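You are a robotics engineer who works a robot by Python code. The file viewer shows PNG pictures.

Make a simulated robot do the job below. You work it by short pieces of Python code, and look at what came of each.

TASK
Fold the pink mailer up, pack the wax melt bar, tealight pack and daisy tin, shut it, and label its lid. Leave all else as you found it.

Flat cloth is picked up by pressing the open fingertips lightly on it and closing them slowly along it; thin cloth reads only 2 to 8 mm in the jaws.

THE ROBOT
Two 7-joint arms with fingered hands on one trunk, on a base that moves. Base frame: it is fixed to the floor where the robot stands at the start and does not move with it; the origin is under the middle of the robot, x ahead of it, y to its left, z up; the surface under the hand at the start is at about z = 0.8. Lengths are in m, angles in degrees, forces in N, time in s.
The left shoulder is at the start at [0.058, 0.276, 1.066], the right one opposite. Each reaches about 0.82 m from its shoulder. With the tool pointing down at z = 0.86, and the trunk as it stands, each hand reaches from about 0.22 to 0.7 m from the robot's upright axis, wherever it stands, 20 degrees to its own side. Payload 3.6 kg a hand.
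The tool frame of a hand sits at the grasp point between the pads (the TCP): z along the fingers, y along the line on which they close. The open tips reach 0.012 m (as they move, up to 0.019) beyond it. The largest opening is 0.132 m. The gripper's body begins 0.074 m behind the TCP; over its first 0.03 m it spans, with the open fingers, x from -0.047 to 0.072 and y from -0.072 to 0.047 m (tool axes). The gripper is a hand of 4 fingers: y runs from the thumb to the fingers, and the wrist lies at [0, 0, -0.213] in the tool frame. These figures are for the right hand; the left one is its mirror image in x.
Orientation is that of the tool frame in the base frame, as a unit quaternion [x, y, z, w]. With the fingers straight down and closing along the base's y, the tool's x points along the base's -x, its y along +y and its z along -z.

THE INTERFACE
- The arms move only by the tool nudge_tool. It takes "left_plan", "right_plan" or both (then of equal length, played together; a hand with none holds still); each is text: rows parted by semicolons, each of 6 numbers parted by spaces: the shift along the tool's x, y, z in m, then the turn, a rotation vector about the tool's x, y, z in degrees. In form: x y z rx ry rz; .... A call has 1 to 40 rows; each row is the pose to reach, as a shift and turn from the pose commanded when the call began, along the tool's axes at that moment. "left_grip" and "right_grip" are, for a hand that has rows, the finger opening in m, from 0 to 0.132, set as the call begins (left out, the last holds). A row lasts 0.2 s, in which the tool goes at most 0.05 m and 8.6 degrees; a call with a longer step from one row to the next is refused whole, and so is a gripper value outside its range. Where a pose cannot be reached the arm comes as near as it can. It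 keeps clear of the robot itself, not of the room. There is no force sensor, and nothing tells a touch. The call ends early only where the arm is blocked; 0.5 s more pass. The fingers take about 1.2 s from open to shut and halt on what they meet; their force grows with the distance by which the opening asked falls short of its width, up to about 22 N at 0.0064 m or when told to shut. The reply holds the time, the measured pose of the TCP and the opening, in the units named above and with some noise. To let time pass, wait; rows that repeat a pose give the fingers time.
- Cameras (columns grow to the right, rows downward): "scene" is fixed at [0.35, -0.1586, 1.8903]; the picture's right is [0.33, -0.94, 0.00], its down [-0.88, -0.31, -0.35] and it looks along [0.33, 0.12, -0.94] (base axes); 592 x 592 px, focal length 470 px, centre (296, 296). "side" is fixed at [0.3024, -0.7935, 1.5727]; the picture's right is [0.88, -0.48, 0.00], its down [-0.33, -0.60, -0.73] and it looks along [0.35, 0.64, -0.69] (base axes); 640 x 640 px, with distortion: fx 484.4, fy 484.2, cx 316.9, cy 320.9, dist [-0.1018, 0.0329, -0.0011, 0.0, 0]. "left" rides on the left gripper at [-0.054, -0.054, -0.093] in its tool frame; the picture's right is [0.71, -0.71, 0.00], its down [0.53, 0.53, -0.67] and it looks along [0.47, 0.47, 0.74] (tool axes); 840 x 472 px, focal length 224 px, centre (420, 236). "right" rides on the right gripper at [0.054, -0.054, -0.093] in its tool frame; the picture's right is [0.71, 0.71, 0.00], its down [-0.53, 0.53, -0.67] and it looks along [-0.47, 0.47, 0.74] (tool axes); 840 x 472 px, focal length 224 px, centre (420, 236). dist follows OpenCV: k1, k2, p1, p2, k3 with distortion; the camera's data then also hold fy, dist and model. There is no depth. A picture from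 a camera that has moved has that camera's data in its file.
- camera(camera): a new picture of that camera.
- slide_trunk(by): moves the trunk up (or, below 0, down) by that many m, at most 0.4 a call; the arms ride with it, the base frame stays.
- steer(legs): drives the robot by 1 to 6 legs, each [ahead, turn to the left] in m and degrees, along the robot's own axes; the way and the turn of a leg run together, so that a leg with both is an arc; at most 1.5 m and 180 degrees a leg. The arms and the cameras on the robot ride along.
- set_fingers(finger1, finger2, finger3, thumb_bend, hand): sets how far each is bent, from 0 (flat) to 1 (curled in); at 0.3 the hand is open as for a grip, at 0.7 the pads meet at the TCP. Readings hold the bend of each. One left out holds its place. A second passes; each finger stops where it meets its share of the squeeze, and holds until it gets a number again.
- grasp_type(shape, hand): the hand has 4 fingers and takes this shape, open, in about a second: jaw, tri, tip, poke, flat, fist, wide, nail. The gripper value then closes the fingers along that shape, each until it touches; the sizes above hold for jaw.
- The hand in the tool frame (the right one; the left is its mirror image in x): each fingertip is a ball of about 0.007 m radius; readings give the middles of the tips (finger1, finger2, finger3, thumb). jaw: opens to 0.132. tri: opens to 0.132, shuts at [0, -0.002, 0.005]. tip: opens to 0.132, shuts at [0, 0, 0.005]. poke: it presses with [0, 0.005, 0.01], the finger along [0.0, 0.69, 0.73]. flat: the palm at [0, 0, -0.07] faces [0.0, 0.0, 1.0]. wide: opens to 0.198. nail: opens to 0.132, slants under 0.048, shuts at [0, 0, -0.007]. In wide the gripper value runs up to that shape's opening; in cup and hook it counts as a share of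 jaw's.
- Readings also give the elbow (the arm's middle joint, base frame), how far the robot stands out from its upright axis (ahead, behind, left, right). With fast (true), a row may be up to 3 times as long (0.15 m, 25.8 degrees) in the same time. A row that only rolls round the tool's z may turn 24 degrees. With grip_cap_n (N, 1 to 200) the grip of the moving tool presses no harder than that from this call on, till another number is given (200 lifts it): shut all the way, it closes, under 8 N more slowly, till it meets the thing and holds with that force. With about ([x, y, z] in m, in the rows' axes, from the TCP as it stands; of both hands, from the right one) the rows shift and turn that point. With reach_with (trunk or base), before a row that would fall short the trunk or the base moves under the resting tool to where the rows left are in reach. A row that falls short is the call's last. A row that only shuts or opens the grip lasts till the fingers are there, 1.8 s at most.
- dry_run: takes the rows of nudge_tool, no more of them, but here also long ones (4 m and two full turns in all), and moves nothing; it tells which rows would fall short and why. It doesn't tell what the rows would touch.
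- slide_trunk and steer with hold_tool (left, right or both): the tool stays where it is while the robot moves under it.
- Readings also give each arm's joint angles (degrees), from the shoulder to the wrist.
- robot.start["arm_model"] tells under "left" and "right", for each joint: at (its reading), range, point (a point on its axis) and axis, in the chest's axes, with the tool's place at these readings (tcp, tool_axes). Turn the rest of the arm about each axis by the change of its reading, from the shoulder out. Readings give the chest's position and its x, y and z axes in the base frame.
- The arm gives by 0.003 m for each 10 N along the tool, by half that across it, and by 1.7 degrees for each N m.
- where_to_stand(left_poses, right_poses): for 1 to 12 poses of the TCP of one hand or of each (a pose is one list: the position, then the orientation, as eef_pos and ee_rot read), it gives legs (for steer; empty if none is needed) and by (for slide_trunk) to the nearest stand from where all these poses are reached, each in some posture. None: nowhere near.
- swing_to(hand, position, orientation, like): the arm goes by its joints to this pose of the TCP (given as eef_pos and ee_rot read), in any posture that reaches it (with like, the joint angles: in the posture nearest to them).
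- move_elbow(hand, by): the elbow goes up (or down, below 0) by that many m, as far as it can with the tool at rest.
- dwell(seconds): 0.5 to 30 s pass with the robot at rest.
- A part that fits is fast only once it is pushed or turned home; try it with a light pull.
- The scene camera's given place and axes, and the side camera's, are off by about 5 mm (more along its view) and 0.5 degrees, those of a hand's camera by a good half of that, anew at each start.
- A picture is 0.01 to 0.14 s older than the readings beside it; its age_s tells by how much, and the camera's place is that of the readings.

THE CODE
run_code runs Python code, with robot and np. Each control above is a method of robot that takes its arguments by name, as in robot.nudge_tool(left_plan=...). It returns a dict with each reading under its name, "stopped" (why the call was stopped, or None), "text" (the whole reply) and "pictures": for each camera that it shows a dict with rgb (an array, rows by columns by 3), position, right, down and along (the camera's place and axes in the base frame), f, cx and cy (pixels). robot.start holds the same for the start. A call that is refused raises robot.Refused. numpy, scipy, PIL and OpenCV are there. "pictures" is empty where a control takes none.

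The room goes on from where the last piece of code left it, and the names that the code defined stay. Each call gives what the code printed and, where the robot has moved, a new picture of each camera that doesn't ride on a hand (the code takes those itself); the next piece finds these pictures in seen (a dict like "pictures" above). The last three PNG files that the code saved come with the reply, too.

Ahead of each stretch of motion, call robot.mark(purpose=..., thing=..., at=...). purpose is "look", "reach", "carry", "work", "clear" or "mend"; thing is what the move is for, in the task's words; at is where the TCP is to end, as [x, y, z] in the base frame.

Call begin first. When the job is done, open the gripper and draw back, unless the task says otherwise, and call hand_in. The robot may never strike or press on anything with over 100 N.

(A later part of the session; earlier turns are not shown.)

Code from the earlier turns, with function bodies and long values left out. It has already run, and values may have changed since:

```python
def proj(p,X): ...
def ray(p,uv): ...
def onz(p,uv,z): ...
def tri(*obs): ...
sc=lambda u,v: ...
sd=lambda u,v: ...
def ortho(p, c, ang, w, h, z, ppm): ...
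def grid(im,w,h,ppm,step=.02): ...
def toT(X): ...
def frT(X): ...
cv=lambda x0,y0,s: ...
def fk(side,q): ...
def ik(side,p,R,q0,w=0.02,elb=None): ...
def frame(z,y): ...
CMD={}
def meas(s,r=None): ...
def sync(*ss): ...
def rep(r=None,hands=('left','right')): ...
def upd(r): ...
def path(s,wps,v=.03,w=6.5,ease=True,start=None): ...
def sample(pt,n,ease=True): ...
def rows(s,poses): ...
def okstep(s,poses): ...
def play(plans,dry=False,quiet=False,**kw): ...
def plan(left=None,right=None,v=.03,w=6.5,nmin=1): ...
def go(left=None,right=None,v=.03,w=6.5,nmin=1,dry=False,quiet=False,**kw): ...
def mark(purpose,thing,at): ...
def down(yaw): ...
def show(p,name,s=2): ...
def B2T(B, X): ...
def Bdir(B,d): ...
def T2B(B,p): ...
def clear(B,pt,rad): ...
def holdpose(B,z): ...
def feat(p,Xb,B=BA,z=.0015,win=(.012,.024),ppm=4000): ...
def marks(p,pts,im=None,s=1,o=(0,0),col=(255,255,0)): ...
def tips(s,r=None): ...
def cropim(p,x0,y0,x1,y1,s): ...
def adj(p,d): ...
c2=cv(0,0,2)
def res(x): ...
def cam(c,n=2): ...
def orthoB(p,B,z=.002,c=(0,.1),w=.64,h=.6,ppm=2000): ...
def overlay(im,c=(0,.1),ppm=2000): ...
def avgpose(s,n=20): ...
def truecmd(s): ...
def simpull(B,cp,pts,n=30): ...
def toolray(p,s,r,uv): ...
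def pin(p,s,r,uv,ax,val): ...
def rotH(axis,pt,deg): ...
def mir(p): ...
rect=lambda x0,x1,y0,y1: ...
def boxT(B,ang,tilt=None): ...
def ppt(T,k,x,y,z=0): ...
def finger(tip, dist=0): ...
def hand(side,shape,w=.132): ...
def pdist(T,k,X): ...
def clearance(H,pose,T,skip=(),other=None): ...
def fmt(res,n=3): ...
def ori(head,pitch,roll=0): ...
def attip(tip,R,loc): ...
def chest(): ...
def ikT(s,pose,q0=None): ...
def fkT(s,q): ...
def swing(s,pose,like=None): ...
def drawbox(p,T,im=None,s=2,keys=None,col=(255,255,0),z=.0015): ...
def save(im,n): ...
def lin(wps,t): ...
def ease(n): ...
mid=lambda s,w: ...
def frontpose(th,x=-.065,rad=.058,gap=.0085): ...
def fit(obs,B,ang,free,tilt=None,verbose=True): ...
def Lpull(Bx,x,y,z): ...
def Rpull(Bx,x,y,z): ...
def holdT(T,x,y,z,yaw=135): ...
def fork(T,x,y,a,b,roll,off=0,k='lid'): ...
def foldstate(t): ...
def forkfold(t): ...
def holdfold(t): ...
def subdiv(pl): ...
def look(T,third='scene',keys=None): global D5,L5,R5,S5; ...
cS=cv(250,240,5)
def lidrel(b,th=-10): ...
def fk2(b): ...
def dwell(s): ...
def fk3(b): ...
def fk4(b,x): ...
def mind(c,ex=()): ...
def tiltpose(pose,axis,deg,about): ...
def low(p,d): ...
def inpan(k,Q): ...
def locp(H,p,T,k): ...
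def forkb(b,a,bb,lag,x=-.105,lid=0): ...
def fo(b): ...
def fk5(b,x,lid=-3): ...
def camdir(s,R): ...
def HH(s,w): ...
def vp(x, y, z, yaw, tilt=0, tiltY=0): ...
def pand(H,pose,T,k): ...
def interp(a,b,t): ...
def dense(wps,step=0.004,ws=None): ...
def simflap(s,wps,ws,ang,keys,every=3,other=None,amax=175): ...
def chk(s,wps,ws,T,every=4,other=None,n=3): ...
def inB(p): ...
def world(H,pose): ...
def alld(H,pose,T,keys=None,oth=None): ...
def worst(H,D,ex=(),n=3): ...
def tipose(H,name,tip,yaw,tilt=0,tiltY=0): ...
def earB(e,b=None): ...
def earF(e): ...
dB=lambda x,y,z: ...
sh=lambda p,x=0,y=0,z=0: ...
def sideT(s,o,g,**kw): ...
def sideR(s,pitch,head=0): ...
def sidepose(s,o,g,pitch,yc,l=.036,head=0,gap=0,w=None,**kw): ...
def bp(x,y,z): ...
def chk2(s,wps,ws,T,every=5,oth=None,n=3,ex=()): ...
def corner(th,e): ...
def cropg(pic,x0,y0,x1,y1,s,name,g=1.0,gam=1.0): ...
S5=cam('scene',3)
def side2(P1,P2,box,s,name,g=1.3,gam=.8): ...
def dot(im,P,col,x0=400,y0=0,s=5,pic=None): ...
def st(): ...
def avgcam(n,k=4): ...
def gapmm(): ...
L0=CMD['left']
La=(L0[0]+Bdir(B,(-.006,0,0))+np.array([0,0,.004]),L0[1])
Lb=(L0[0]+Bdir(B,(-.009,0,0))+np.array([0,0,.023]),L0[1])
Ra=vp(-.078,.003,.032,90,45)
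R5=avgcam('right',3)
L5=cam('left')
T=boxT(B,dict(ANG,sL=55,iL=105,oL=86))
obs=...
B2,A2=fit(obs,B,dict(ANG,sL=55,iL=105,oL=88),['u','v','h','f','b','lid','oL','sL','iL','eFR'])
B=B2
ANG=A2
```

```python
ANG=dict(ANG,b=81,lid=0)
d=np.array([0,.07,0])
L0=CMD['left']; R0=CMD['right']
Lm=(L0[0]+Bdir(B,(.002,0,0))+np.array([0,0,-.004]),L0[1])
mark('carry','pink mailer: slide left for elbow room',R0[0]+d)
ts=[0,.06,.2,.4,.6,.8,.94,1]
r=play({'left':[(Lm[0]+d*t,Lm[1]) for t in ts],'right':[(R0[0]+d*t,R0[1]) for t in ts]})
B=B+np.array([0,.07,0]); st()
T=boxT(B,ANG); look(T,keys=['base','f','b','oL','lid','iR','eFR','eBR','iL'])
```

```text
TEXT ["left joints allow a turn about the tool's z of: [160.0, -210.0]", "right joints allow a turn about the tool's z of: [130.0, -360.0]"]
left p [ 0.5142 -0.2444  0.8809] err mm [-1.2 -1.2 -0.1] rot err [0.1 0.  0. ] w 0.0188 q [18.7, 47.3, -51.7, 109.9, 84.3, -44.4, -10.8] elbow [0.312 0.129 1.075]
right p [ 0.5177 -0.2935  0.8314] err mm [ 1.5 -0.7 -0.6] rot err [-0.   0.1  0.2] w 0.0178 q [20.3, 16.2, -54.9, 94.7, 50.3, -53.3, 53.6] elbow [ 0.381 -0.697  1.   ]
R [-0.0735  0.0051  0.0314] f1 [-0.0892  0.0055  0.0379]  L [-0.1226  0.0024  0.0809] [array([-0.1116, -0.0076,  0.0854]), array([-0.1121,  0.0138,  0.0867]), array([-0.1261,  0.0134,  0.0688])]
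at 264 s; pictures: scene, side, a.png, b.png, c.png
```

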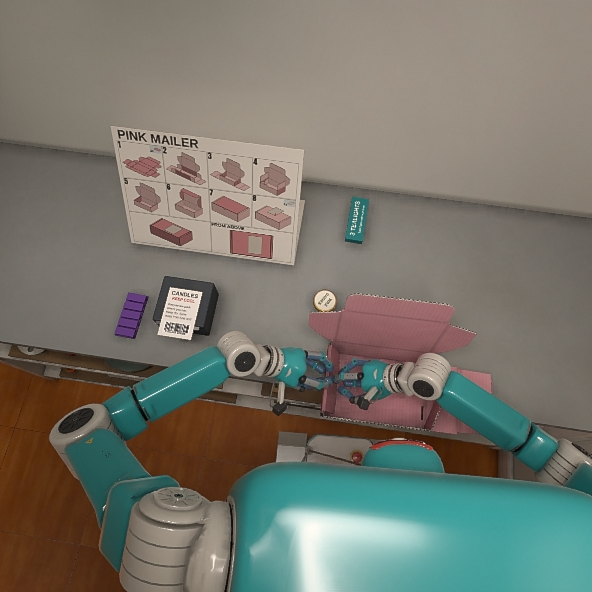

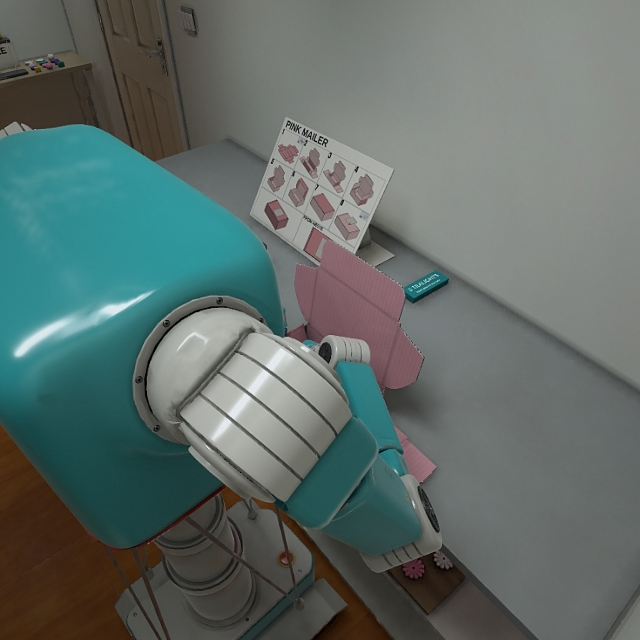

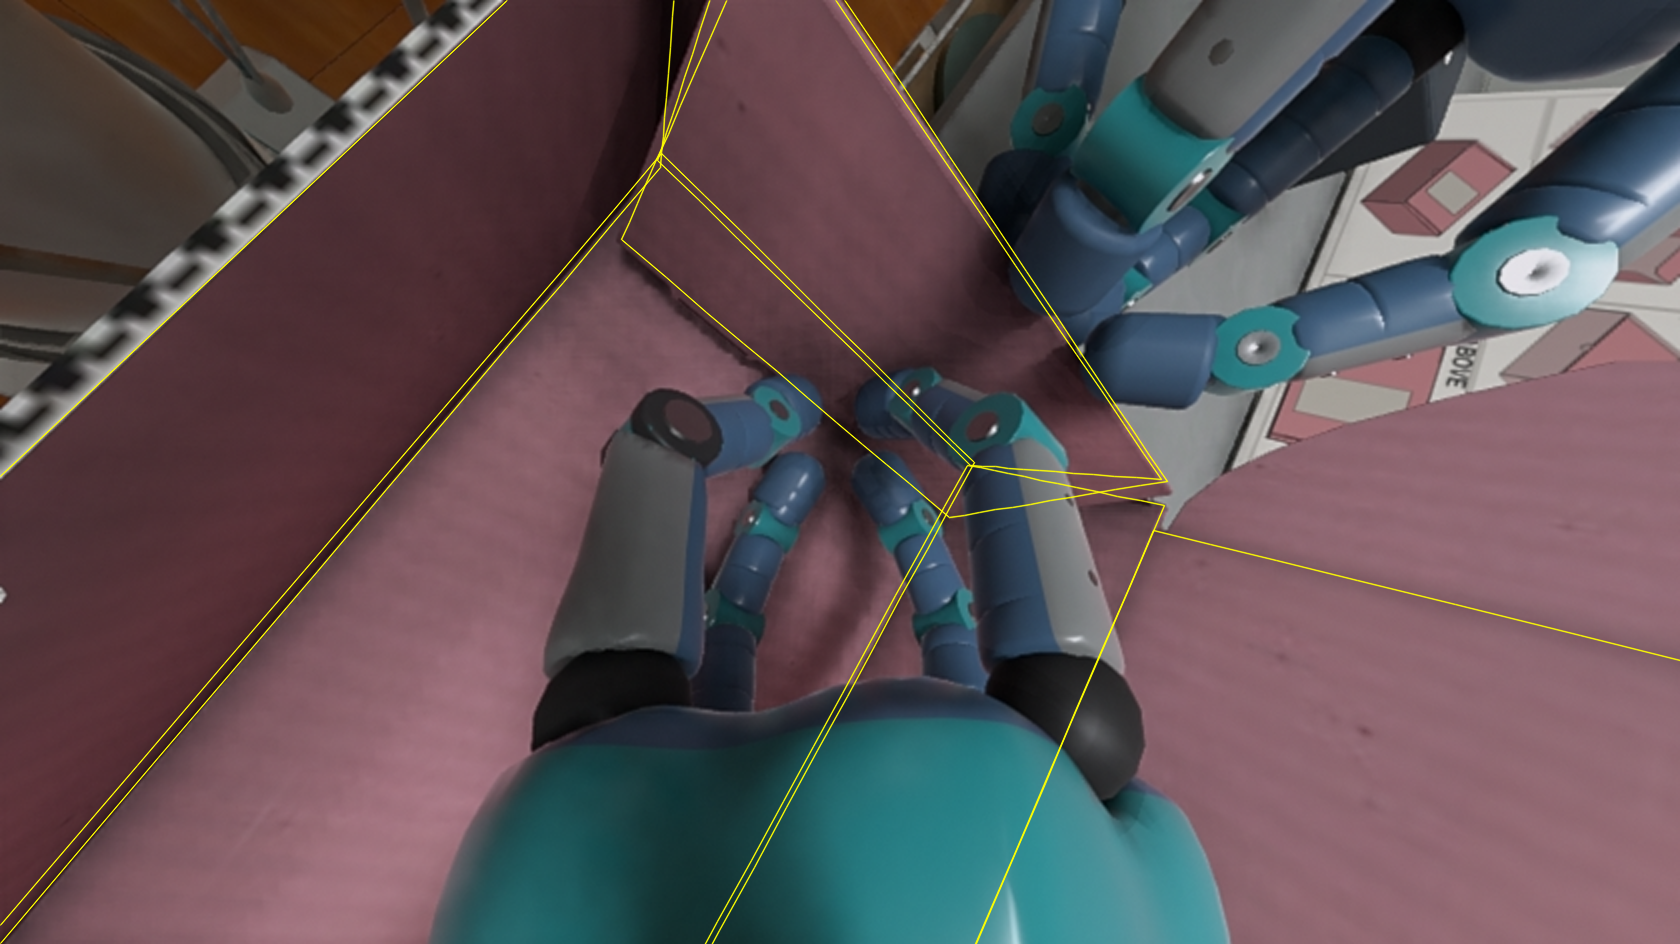

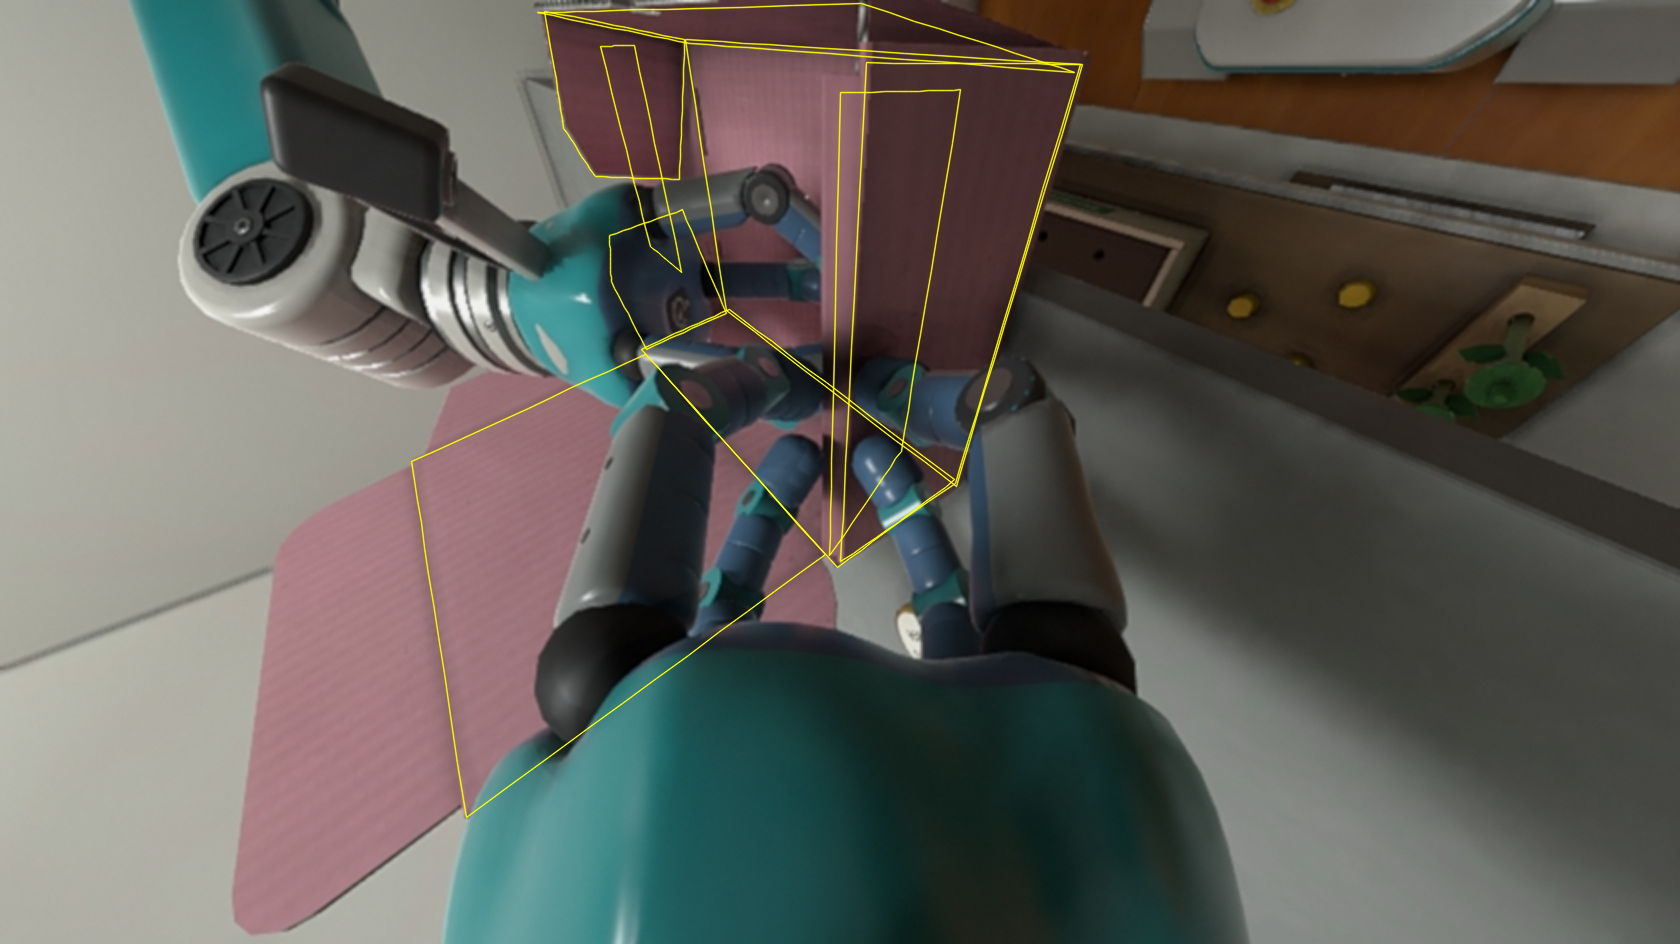

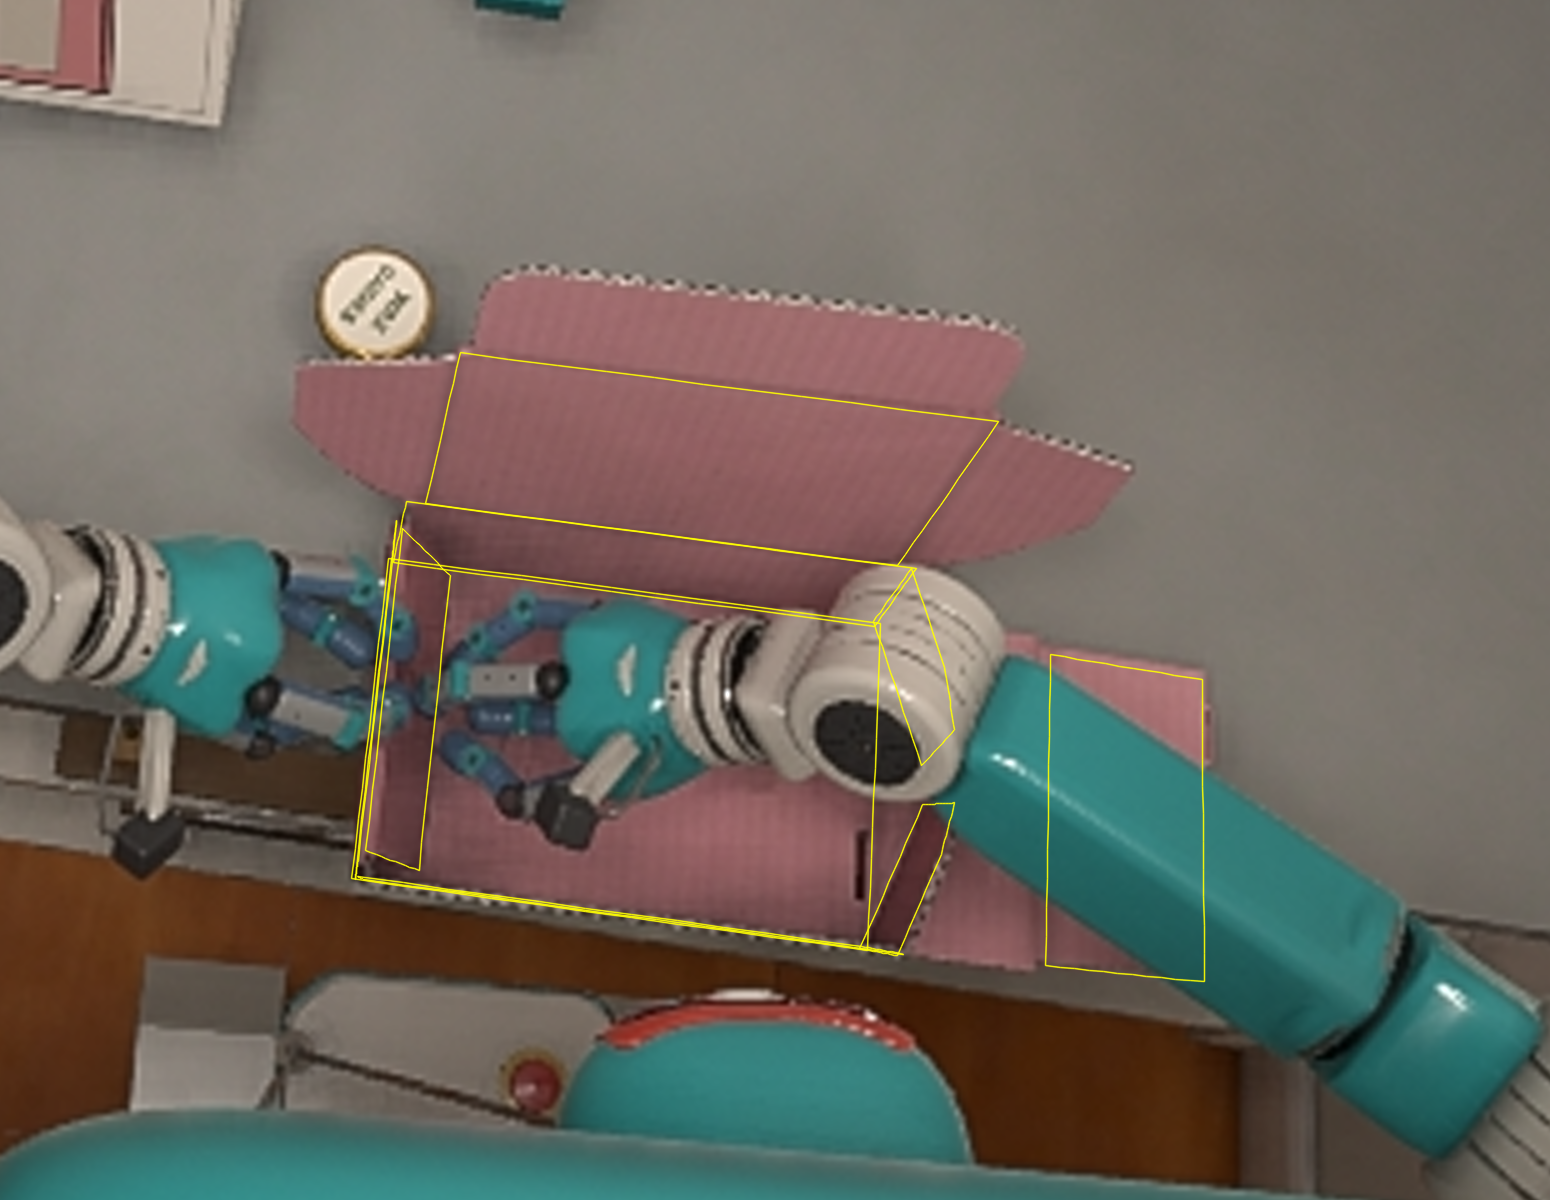

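```python
B=B+np.array([0,-.001,.5])
Lp=(CMD['left'][0]+np.array([0,0,-.009]),CMD['left'][1])
w1=[vp(-.052,.003,.048,90,45),vp(-.02,.002,.095,90,48),vp(.04,.001,.128,90,52)]
pl=plan(right=w1,v=.035)
pl['right']=[CMD['right']]*2+pl['right']
pl['left']=[interp(CMD['left'],Lp,.5)]+[Lp]*(len(pl['right'])-1)
w2=[vp(.095,0,.14,90,55),vp(.128,0,.12,90,55),vp(.125,0,.092,90,55)]
T=boxT(B,dict(ANG,iL=66,sL=72))
chk2('right',[w1[-1]]+w2,[.018,.07,.09,.09],T,every=6)
mark('mend','front and back walls of the pink mailer: set upright',w2[-1][0])
r=play(pl)
r=go(right=w2,v=.03,right_grip=.09)
print([inB(t).round(4) for t in tips('right')])
look(T,keys=['base','f','b','eFR','eBR'])
```

```text
0.08 [0.045 0.001 0.129] [(47, 'f2p', 'lid'), (51, 'palm', 'wR'), (57, 'f3p', 'eBR')]
0.58 [0.072 0.    0.135] [(38, 'f2p', 'lid'), (38, 'f2p', 'wR'), (43, 'f3p', 'eBR')]
1.00 [0.095 0.    0.14 ] [(31, 'f2p', 'wR'), (36, 'f2p', 'lid'), (37, 'f3tip', 'eBR')]
1.12 [0.099 0.    0.137] [(31, 'f2p', 'wR'), (32, 'f3tip', 'eBR'), (34, 'f3tip', 'eFR')]
1.88 [ 0.124 -0.     0.123] [(16, 'f3tip', 'eFR'), (17, 'f3tip', 'eBR'), (24, 'f2p', 'wR')]
2.00 [ 0.128 -0.     0.12 ] [(18, 'f3tip', 'eFR'), (19, 'f3tip', 'eBR'), (24, 'f2p', 'wR')]
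2.83 [ 0.126 -0.     0.097] [(12, 'f2tip', 'eBR'), (12, 'f3tip', 'eFR'), (20, 'f2p', 'wR')]
3.00 [0.125 0.    0.092] [(8, 'f2tip', 'eBR'), (9, 'thtip', 'eFR'), (20, 'f2p', 'wR')]
TEXT ["left joints allow a turn about the tool's z of: [160.0, -190.0]", "right joints allow a turn about the tool's z of: [150.0, -360.0]"]
right p [ 0.5158 -0.4094  0.924 ] err mm [ 0.  -1.4 -4. ] rot err [ 0.1 -0.  -0.1] w 0.0174 q [13.5, 37.9, -42.6, 119.2, 67.8, -55.8, 50.1] elbow [ 0.356 -0.814  1.034]
left p [ 0.5172 -0.2444  0.8776] err mm [ 1.8 -1.2  5.6] rot err [-0.4 -0.4 -0.2] w 0.0173 q [18.4, 46.8, -51.7, 108.7, 85.2, -44.0, -12.9] elbow [0.308 0.126 1.07 ]
TEXT ["right joints allow a turn about the tool's z of: [150.0, -190.0]"]
right p [ 0.5173 -0.4938  0.8905] err mm [ 0.3 -0.8 -1.5] rot err [ 0.2 -0.1  0.3] w 0.0885 q [5.0, 46.9, -36.3, 112.5, 87.7, -51.6, 25.2] elbow [ 0.309 -0.859  1.059]
[array([ 0.0919, -0.0005,  0.1291]), array([0.1203, 0.0514, 0.0874]), array([ 0.1508, -0.0002,  0.0454]), array([ 0.1212, -0.0525,  0.0875])]
at 268 s; pictures: scene, side, a.png, b.png, c.png
```

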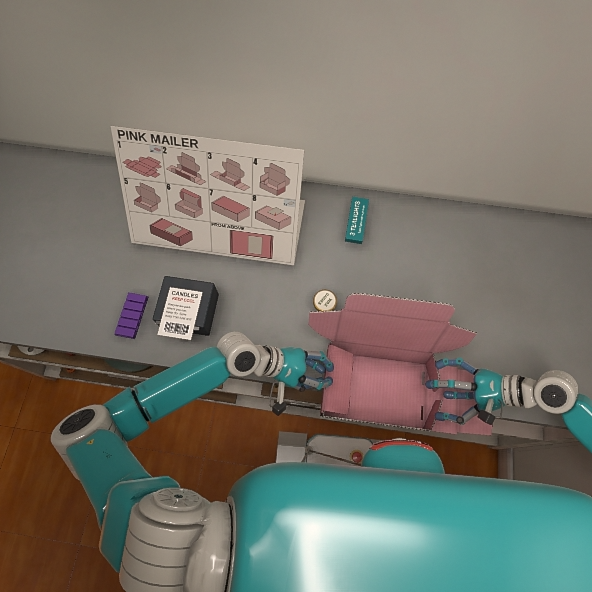

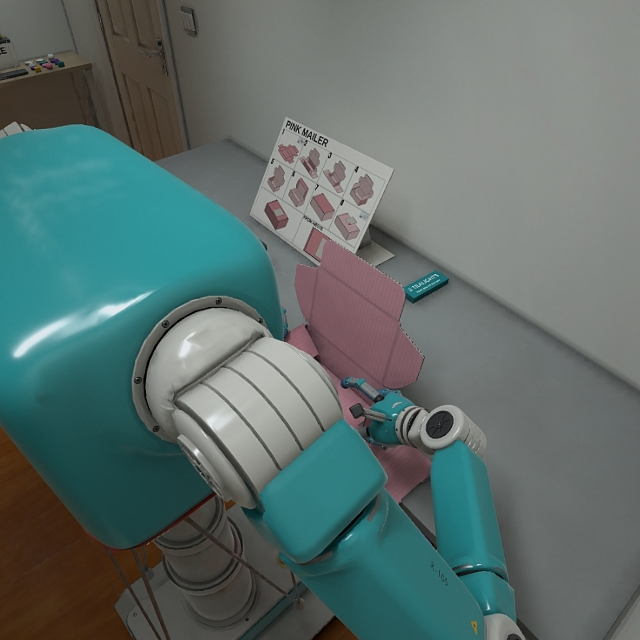

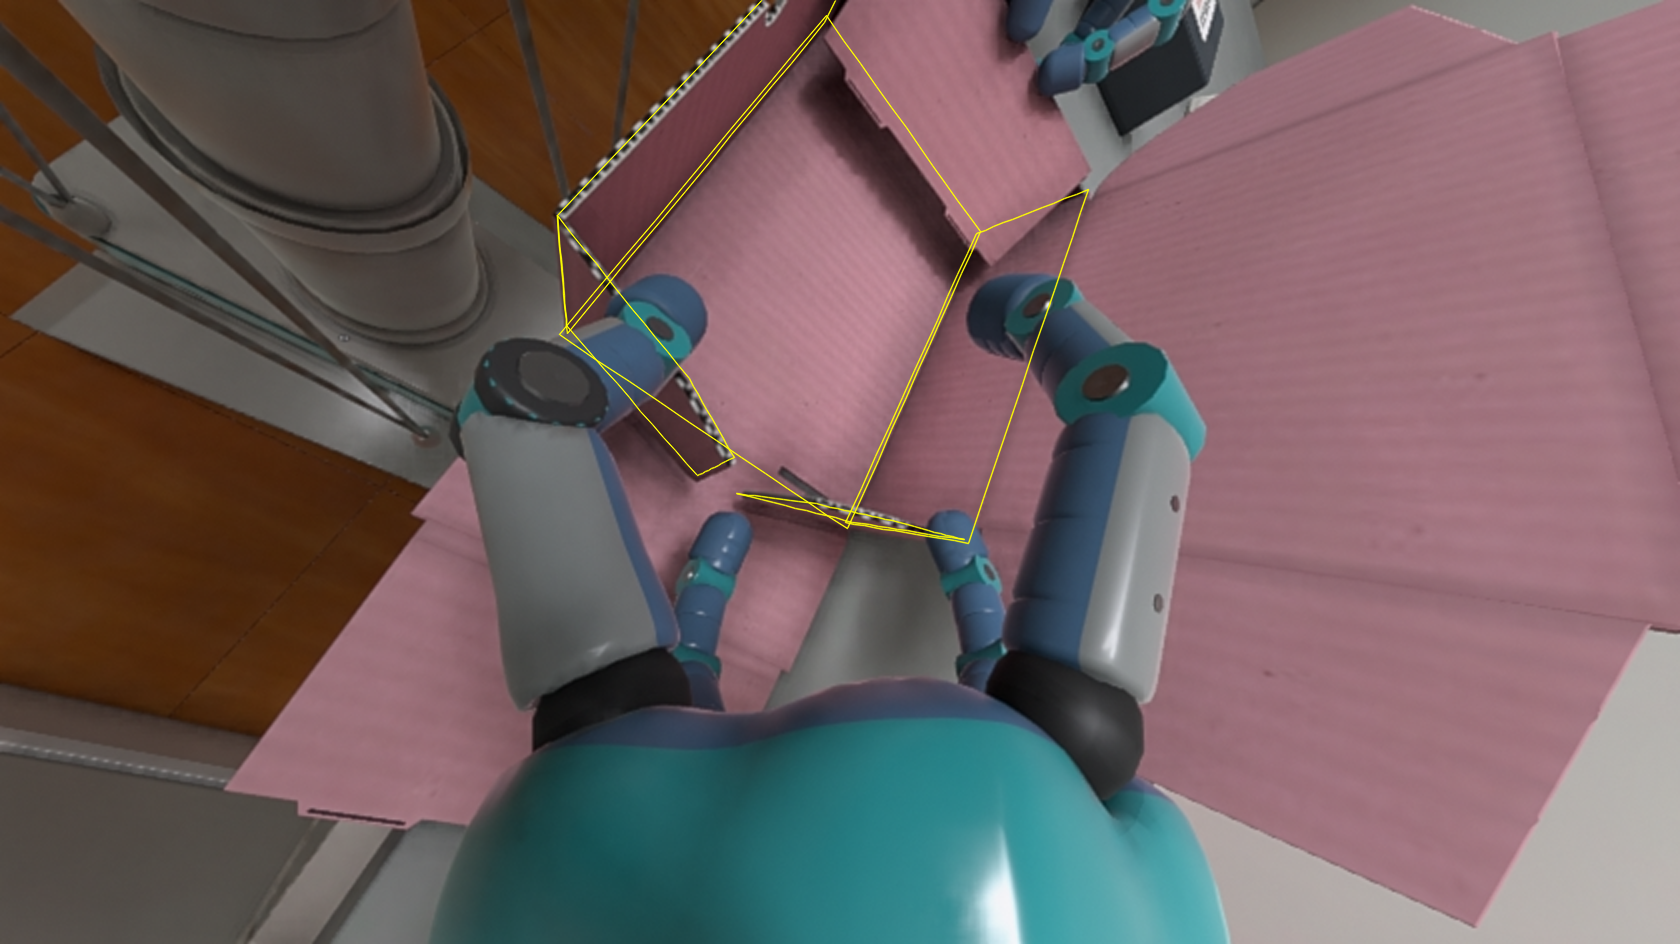

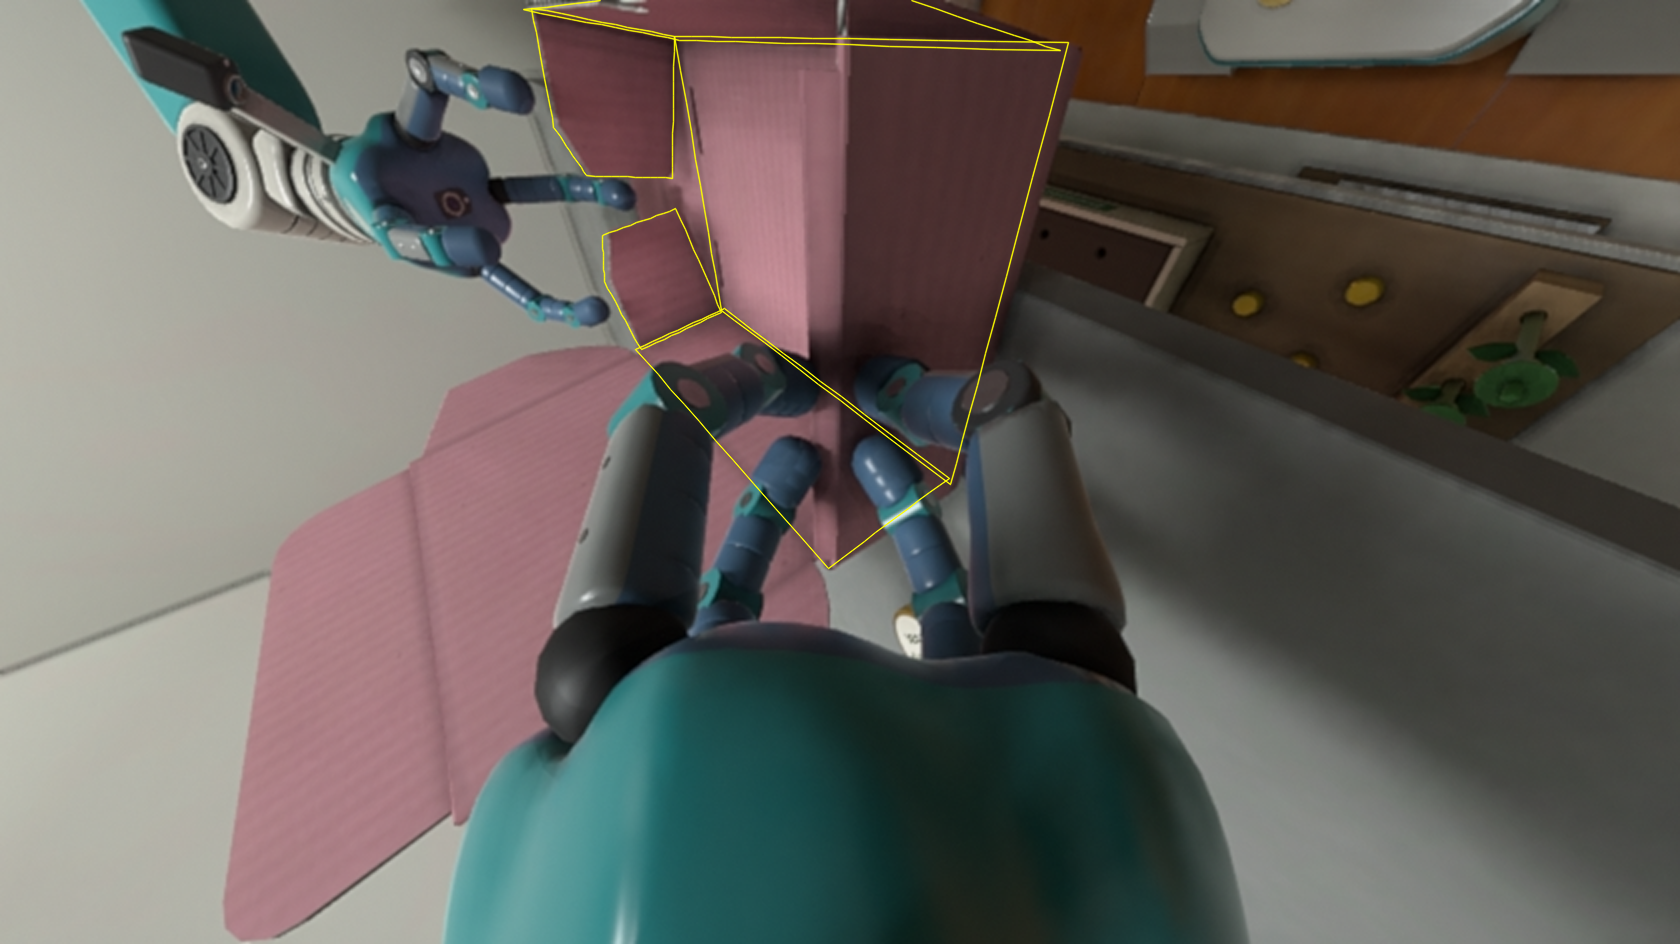

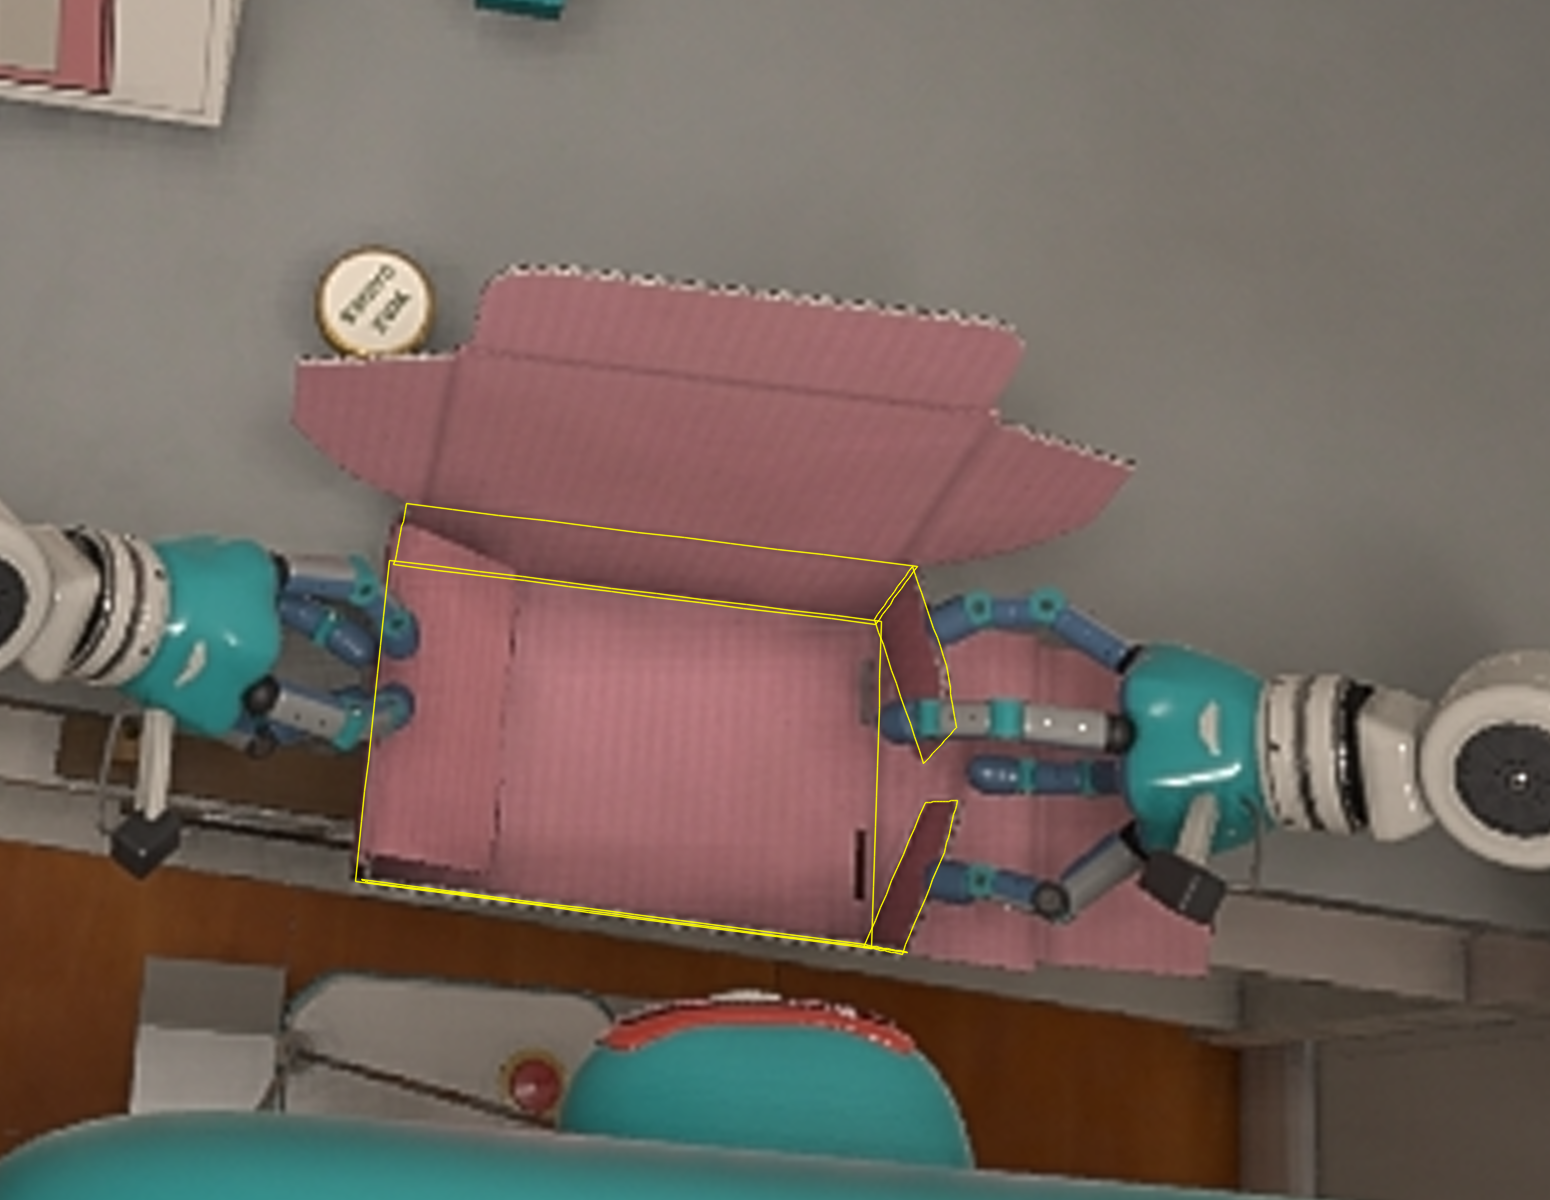

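```python
R7=avgcam('right',4); cropg(R7,135,380,225,430,14,'c.png',1.4,0.9)
r=go(right=[vp(.1245,0,.081,90,55)],v=.004,quiet=True)
print(inB(meas('right')[0]))
r=play({'right':[vp(.1245,0,z,90,55) for z in (.080,.078,.076,.075)]},right_grip=.064)
print([inB(t).round(4) for t in tips('right')])
T=boxT(B,dict(ANG,f=91,b=91,iL=66,sL=72)); R5=cam('right'); L5=cam('left')
save(drawbox(R5,T,keys=['base','f','b','eFR','eBR']),'a.png'); save(drawbox(L5,T,keys=['base','f','b','eFR','eBR']),'b.png')
```

```text
TEXT ["right joints allow a turn about the tool's z of: [150.0, -190.0]"]
[0.1246 0.0006 0.0809]
TEXT ["right joints allow a turn about the tool's z of: [150.0, -190.0]"]
right p [ 0.5151 -0.4927  0.8762] err mm [-1.9 -0.2  1.2] rot err [ 0.3 -0.4  0.1] w 0.0619 q [4.4, 45.8, -36.9, 110.1, 87.9, -50.9, 22.4] elbow [ 0.308 -0.855  1.054]
[array([ 0.0994, -0.0022,  0.1046]), array([0.121 , 0.0325, 0.075 ]), array([ 0.1413, -0.0016,  0.0432]), array([ 0.1204, -0.0399,  0.0733])]
at 270 s; pictures: scene, side, c.png, a.png, b.png
```

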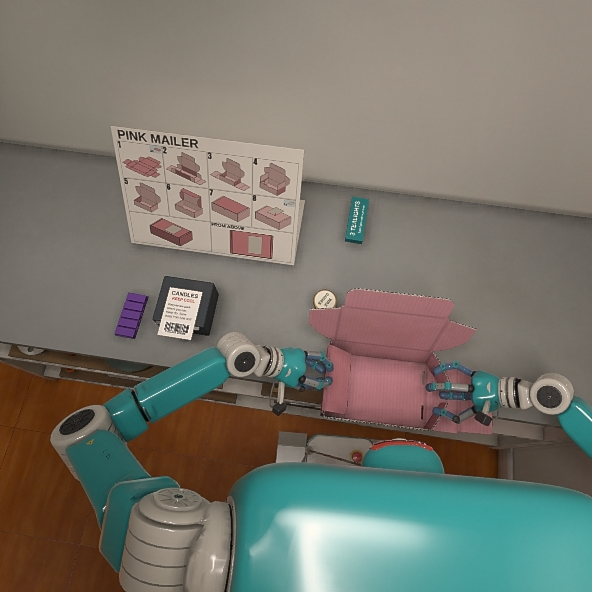

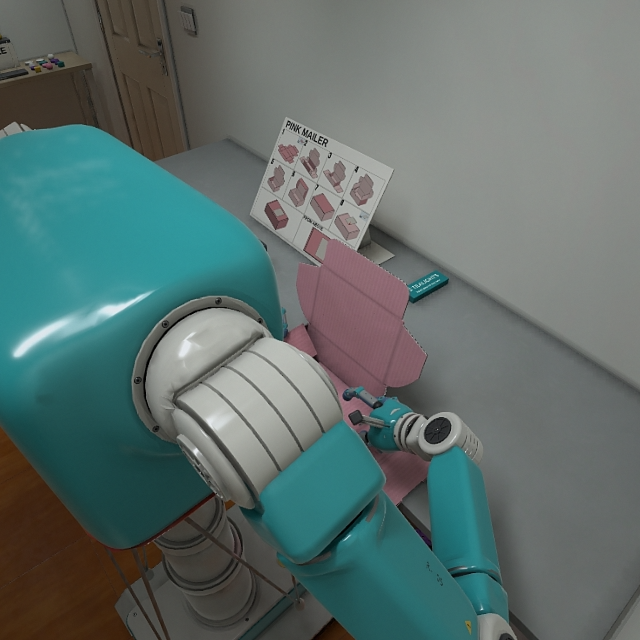

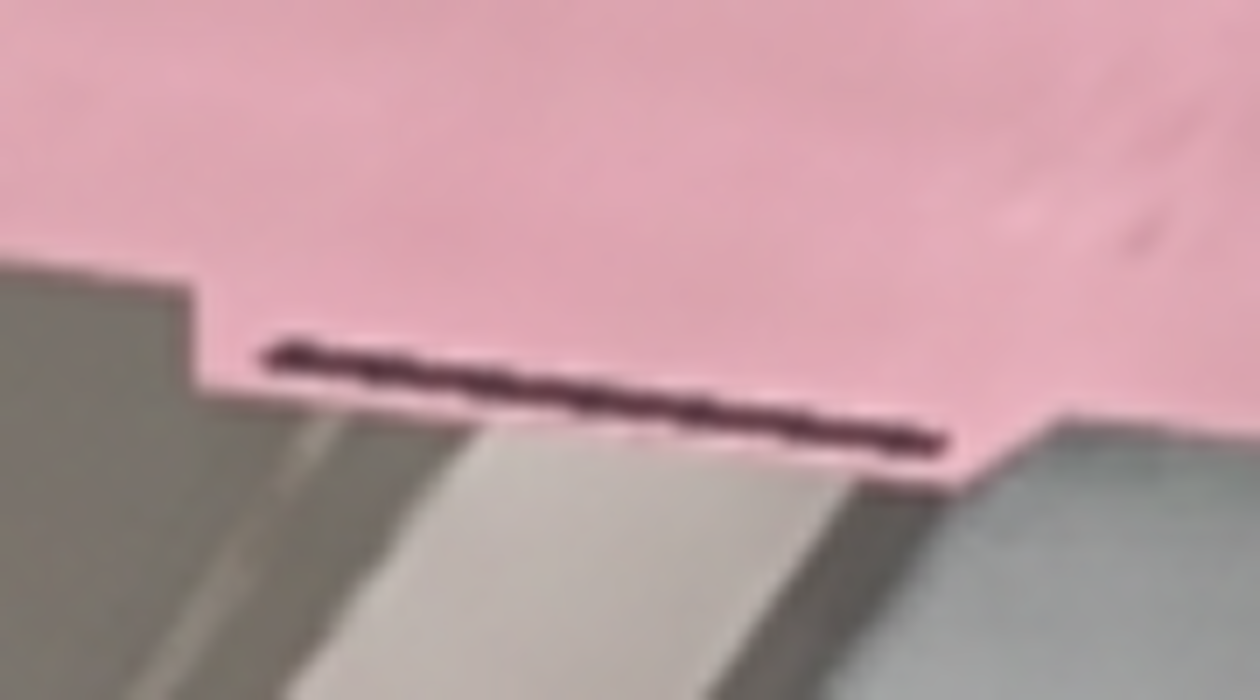

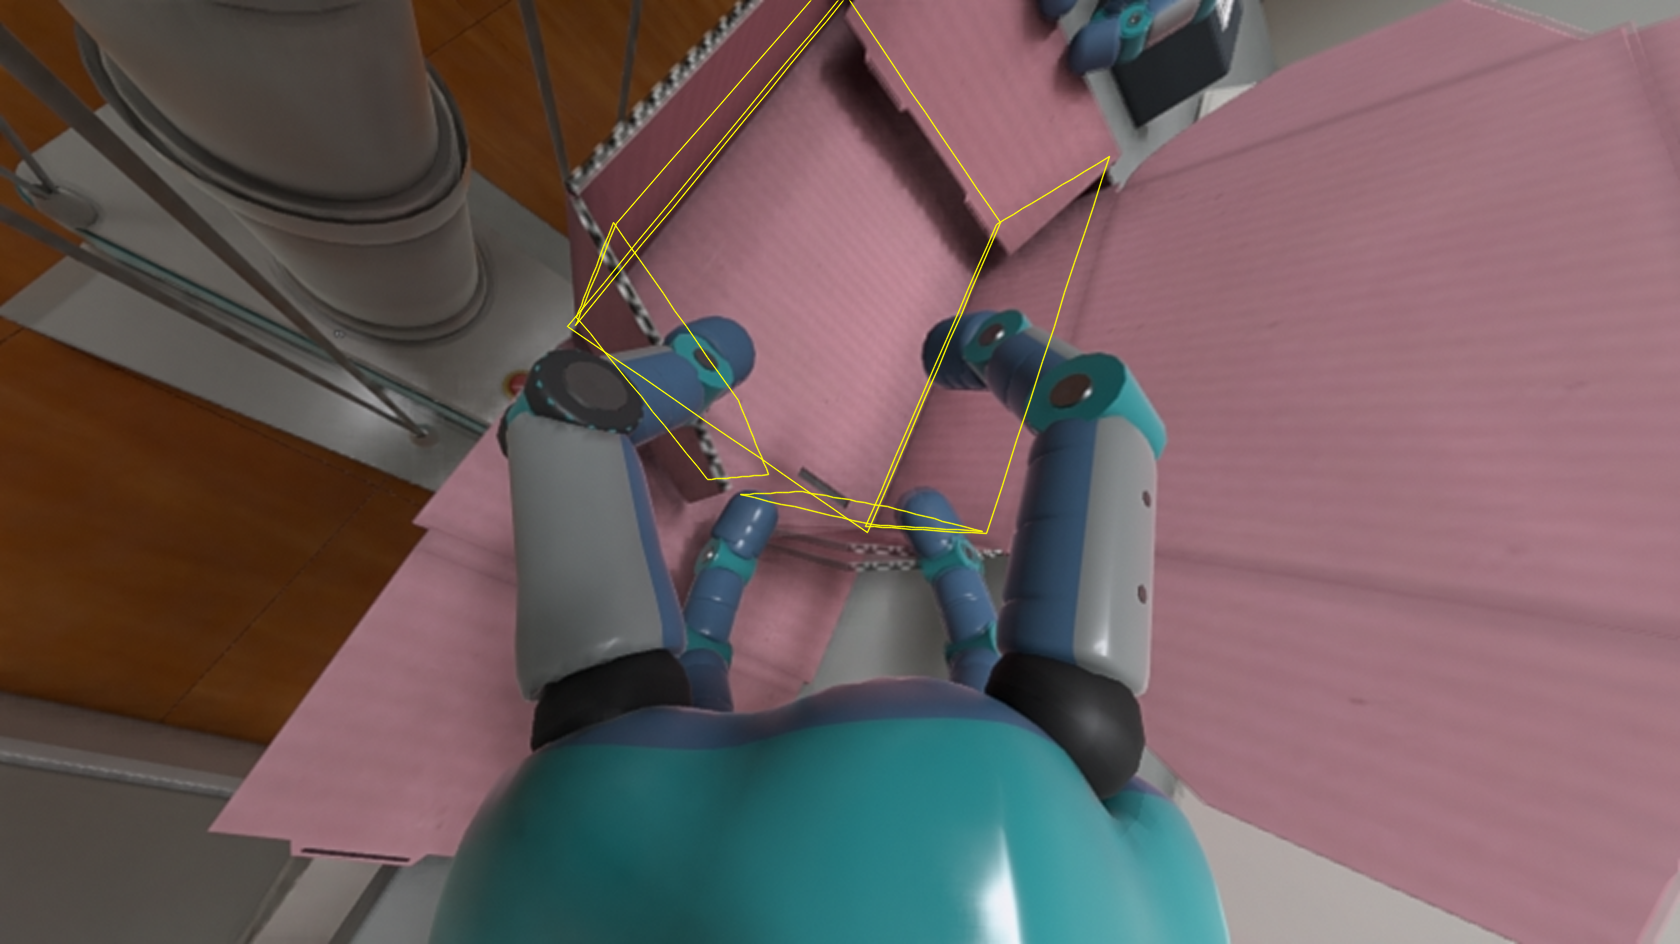

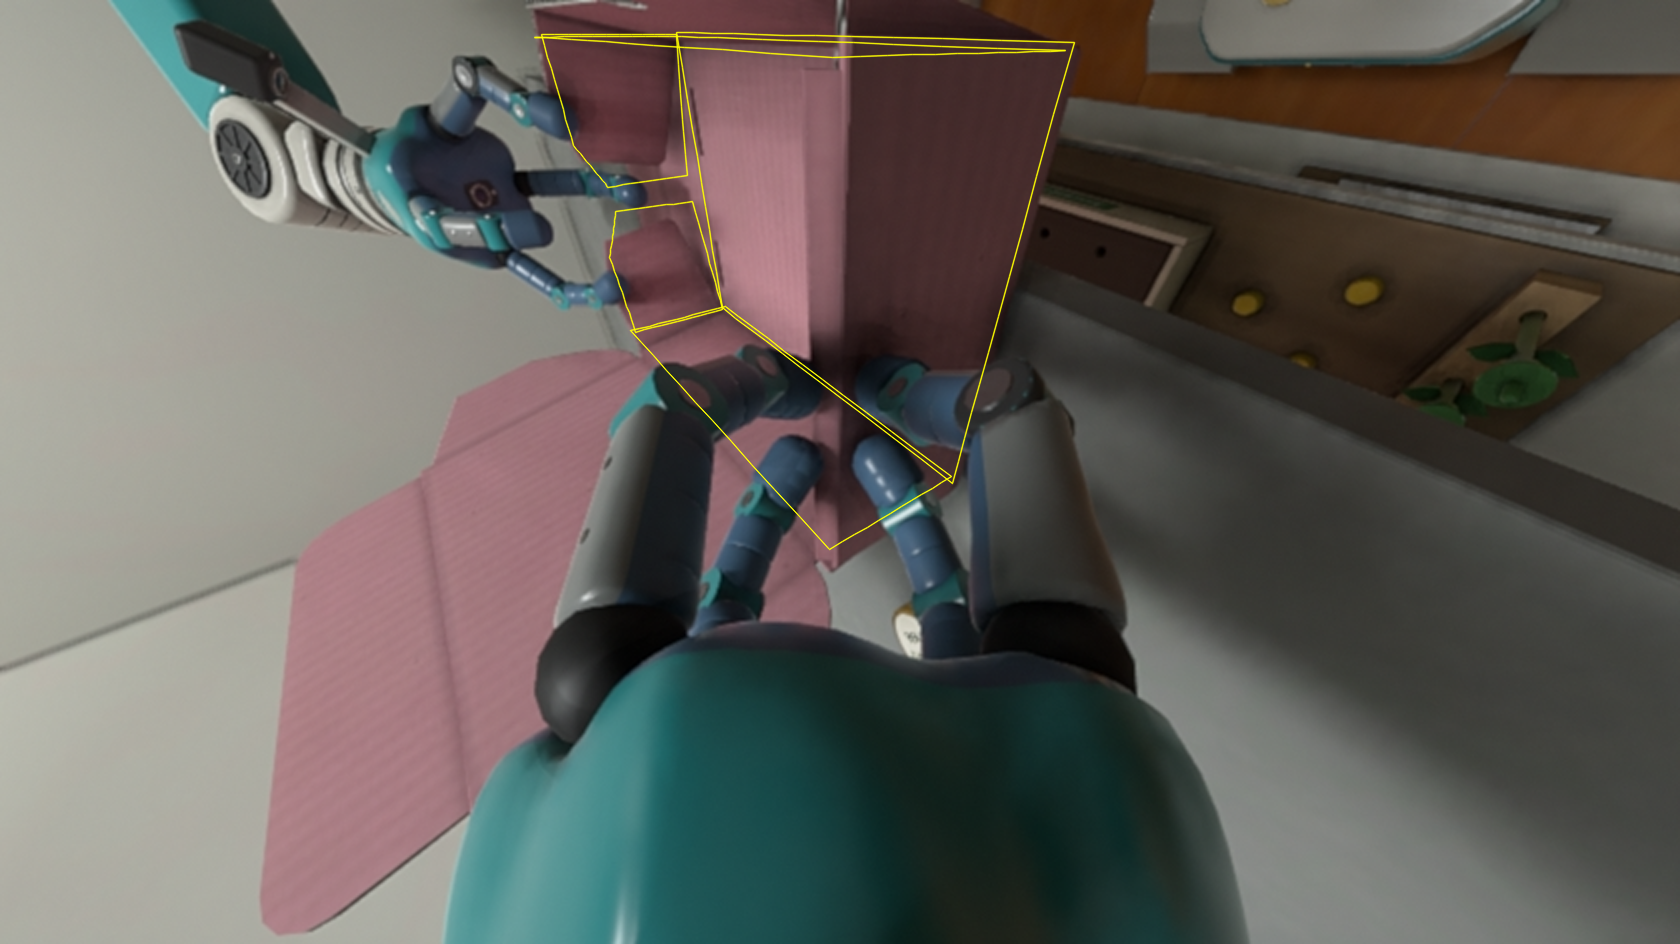

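```python
ANG=dict(ANG,sL=72,iL=66,f=82.5,b=80,eFR=62,eBR=60)
T=boxT(B,ANG)
w0=[vp(.127,0,.096,90,50)]
w1=[vp(.143,0,.092,90,40),vp(.150,0,.070,90,33),vp(.140,0,.059,90,32)]
chk2('right',w0+w1,[.064,.11,.118,.118],T,every=3)
r=go(right=w0,v=.02,quiet=True)
r=go(right=w1,v=.016,w=5,right_grip=.118)
print([inB(t).round(4) for t in tips('right')])
look(T,keys=['base','f','b','eFR','eBR'])
```

```text
0.20 [ 0.13  -0.     0.095] [(11, 'f2tip', 'eBR'), (12, 'thtip', 'eFR'), (26, 'f2p', 'wR')]
0.80 [ 0.14  -0.     0.093] [(9, 'f2tip', 'eBR'), (11, 'thtip', 'eFR'), (22, 'f2p', 'wR')]
1.00 [ 0.143 -0.     0.092] [(11, 'f2tip', 'eBR'), (13, 'thtip', 'eFR'), (19, 'f2tip', 'wR')]
1.40 [ 0.146 -0.     0.083] [(8, 'f2tip', 'eBR'), (11, 'thtip', 'eFR'), (20, 'f2tip', 'wR')]
2.00 [0.15 0.   0.07] [(12, 'f2tip', 'eBR'), (15, 'thtip', 'eFR'), (20, 'f3tip', 'iR')]
3.00 [0.14  0.    0.059] [(5, 'f2tip', 'eBR'), (7, 'thtip', 'eFR'), (10, 'f3tip', 'iR')]
TEXT ["right joints allow a turn about the tool's z of: [140.0, -210.0]"]
TEXT ["right joints allow a turn about the tool's z of: [160.0, -360.0]"]
right p [ 0.5197 -0.5093  0.8575] err mm [ 2.3 -1.4 -1.5] rot err [ 0.  -0.2 -0. ] w 0.1188 q [13.2, 47.0, -44.7, 117.5, 60.6, -63.4, 51.3] elbow [ 0.351 -0.855  1.066]
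[array([0.0833, 0.0026, 0.0884]), array([0.1395, 0.0677, 0.0533]), array([0.1947, 0.0022, 0.0184]), array([ 0.1387, -0.0629,  0.052 ])]
at 273 s; pictures: scene, side, a.png, b.png, c.png
```

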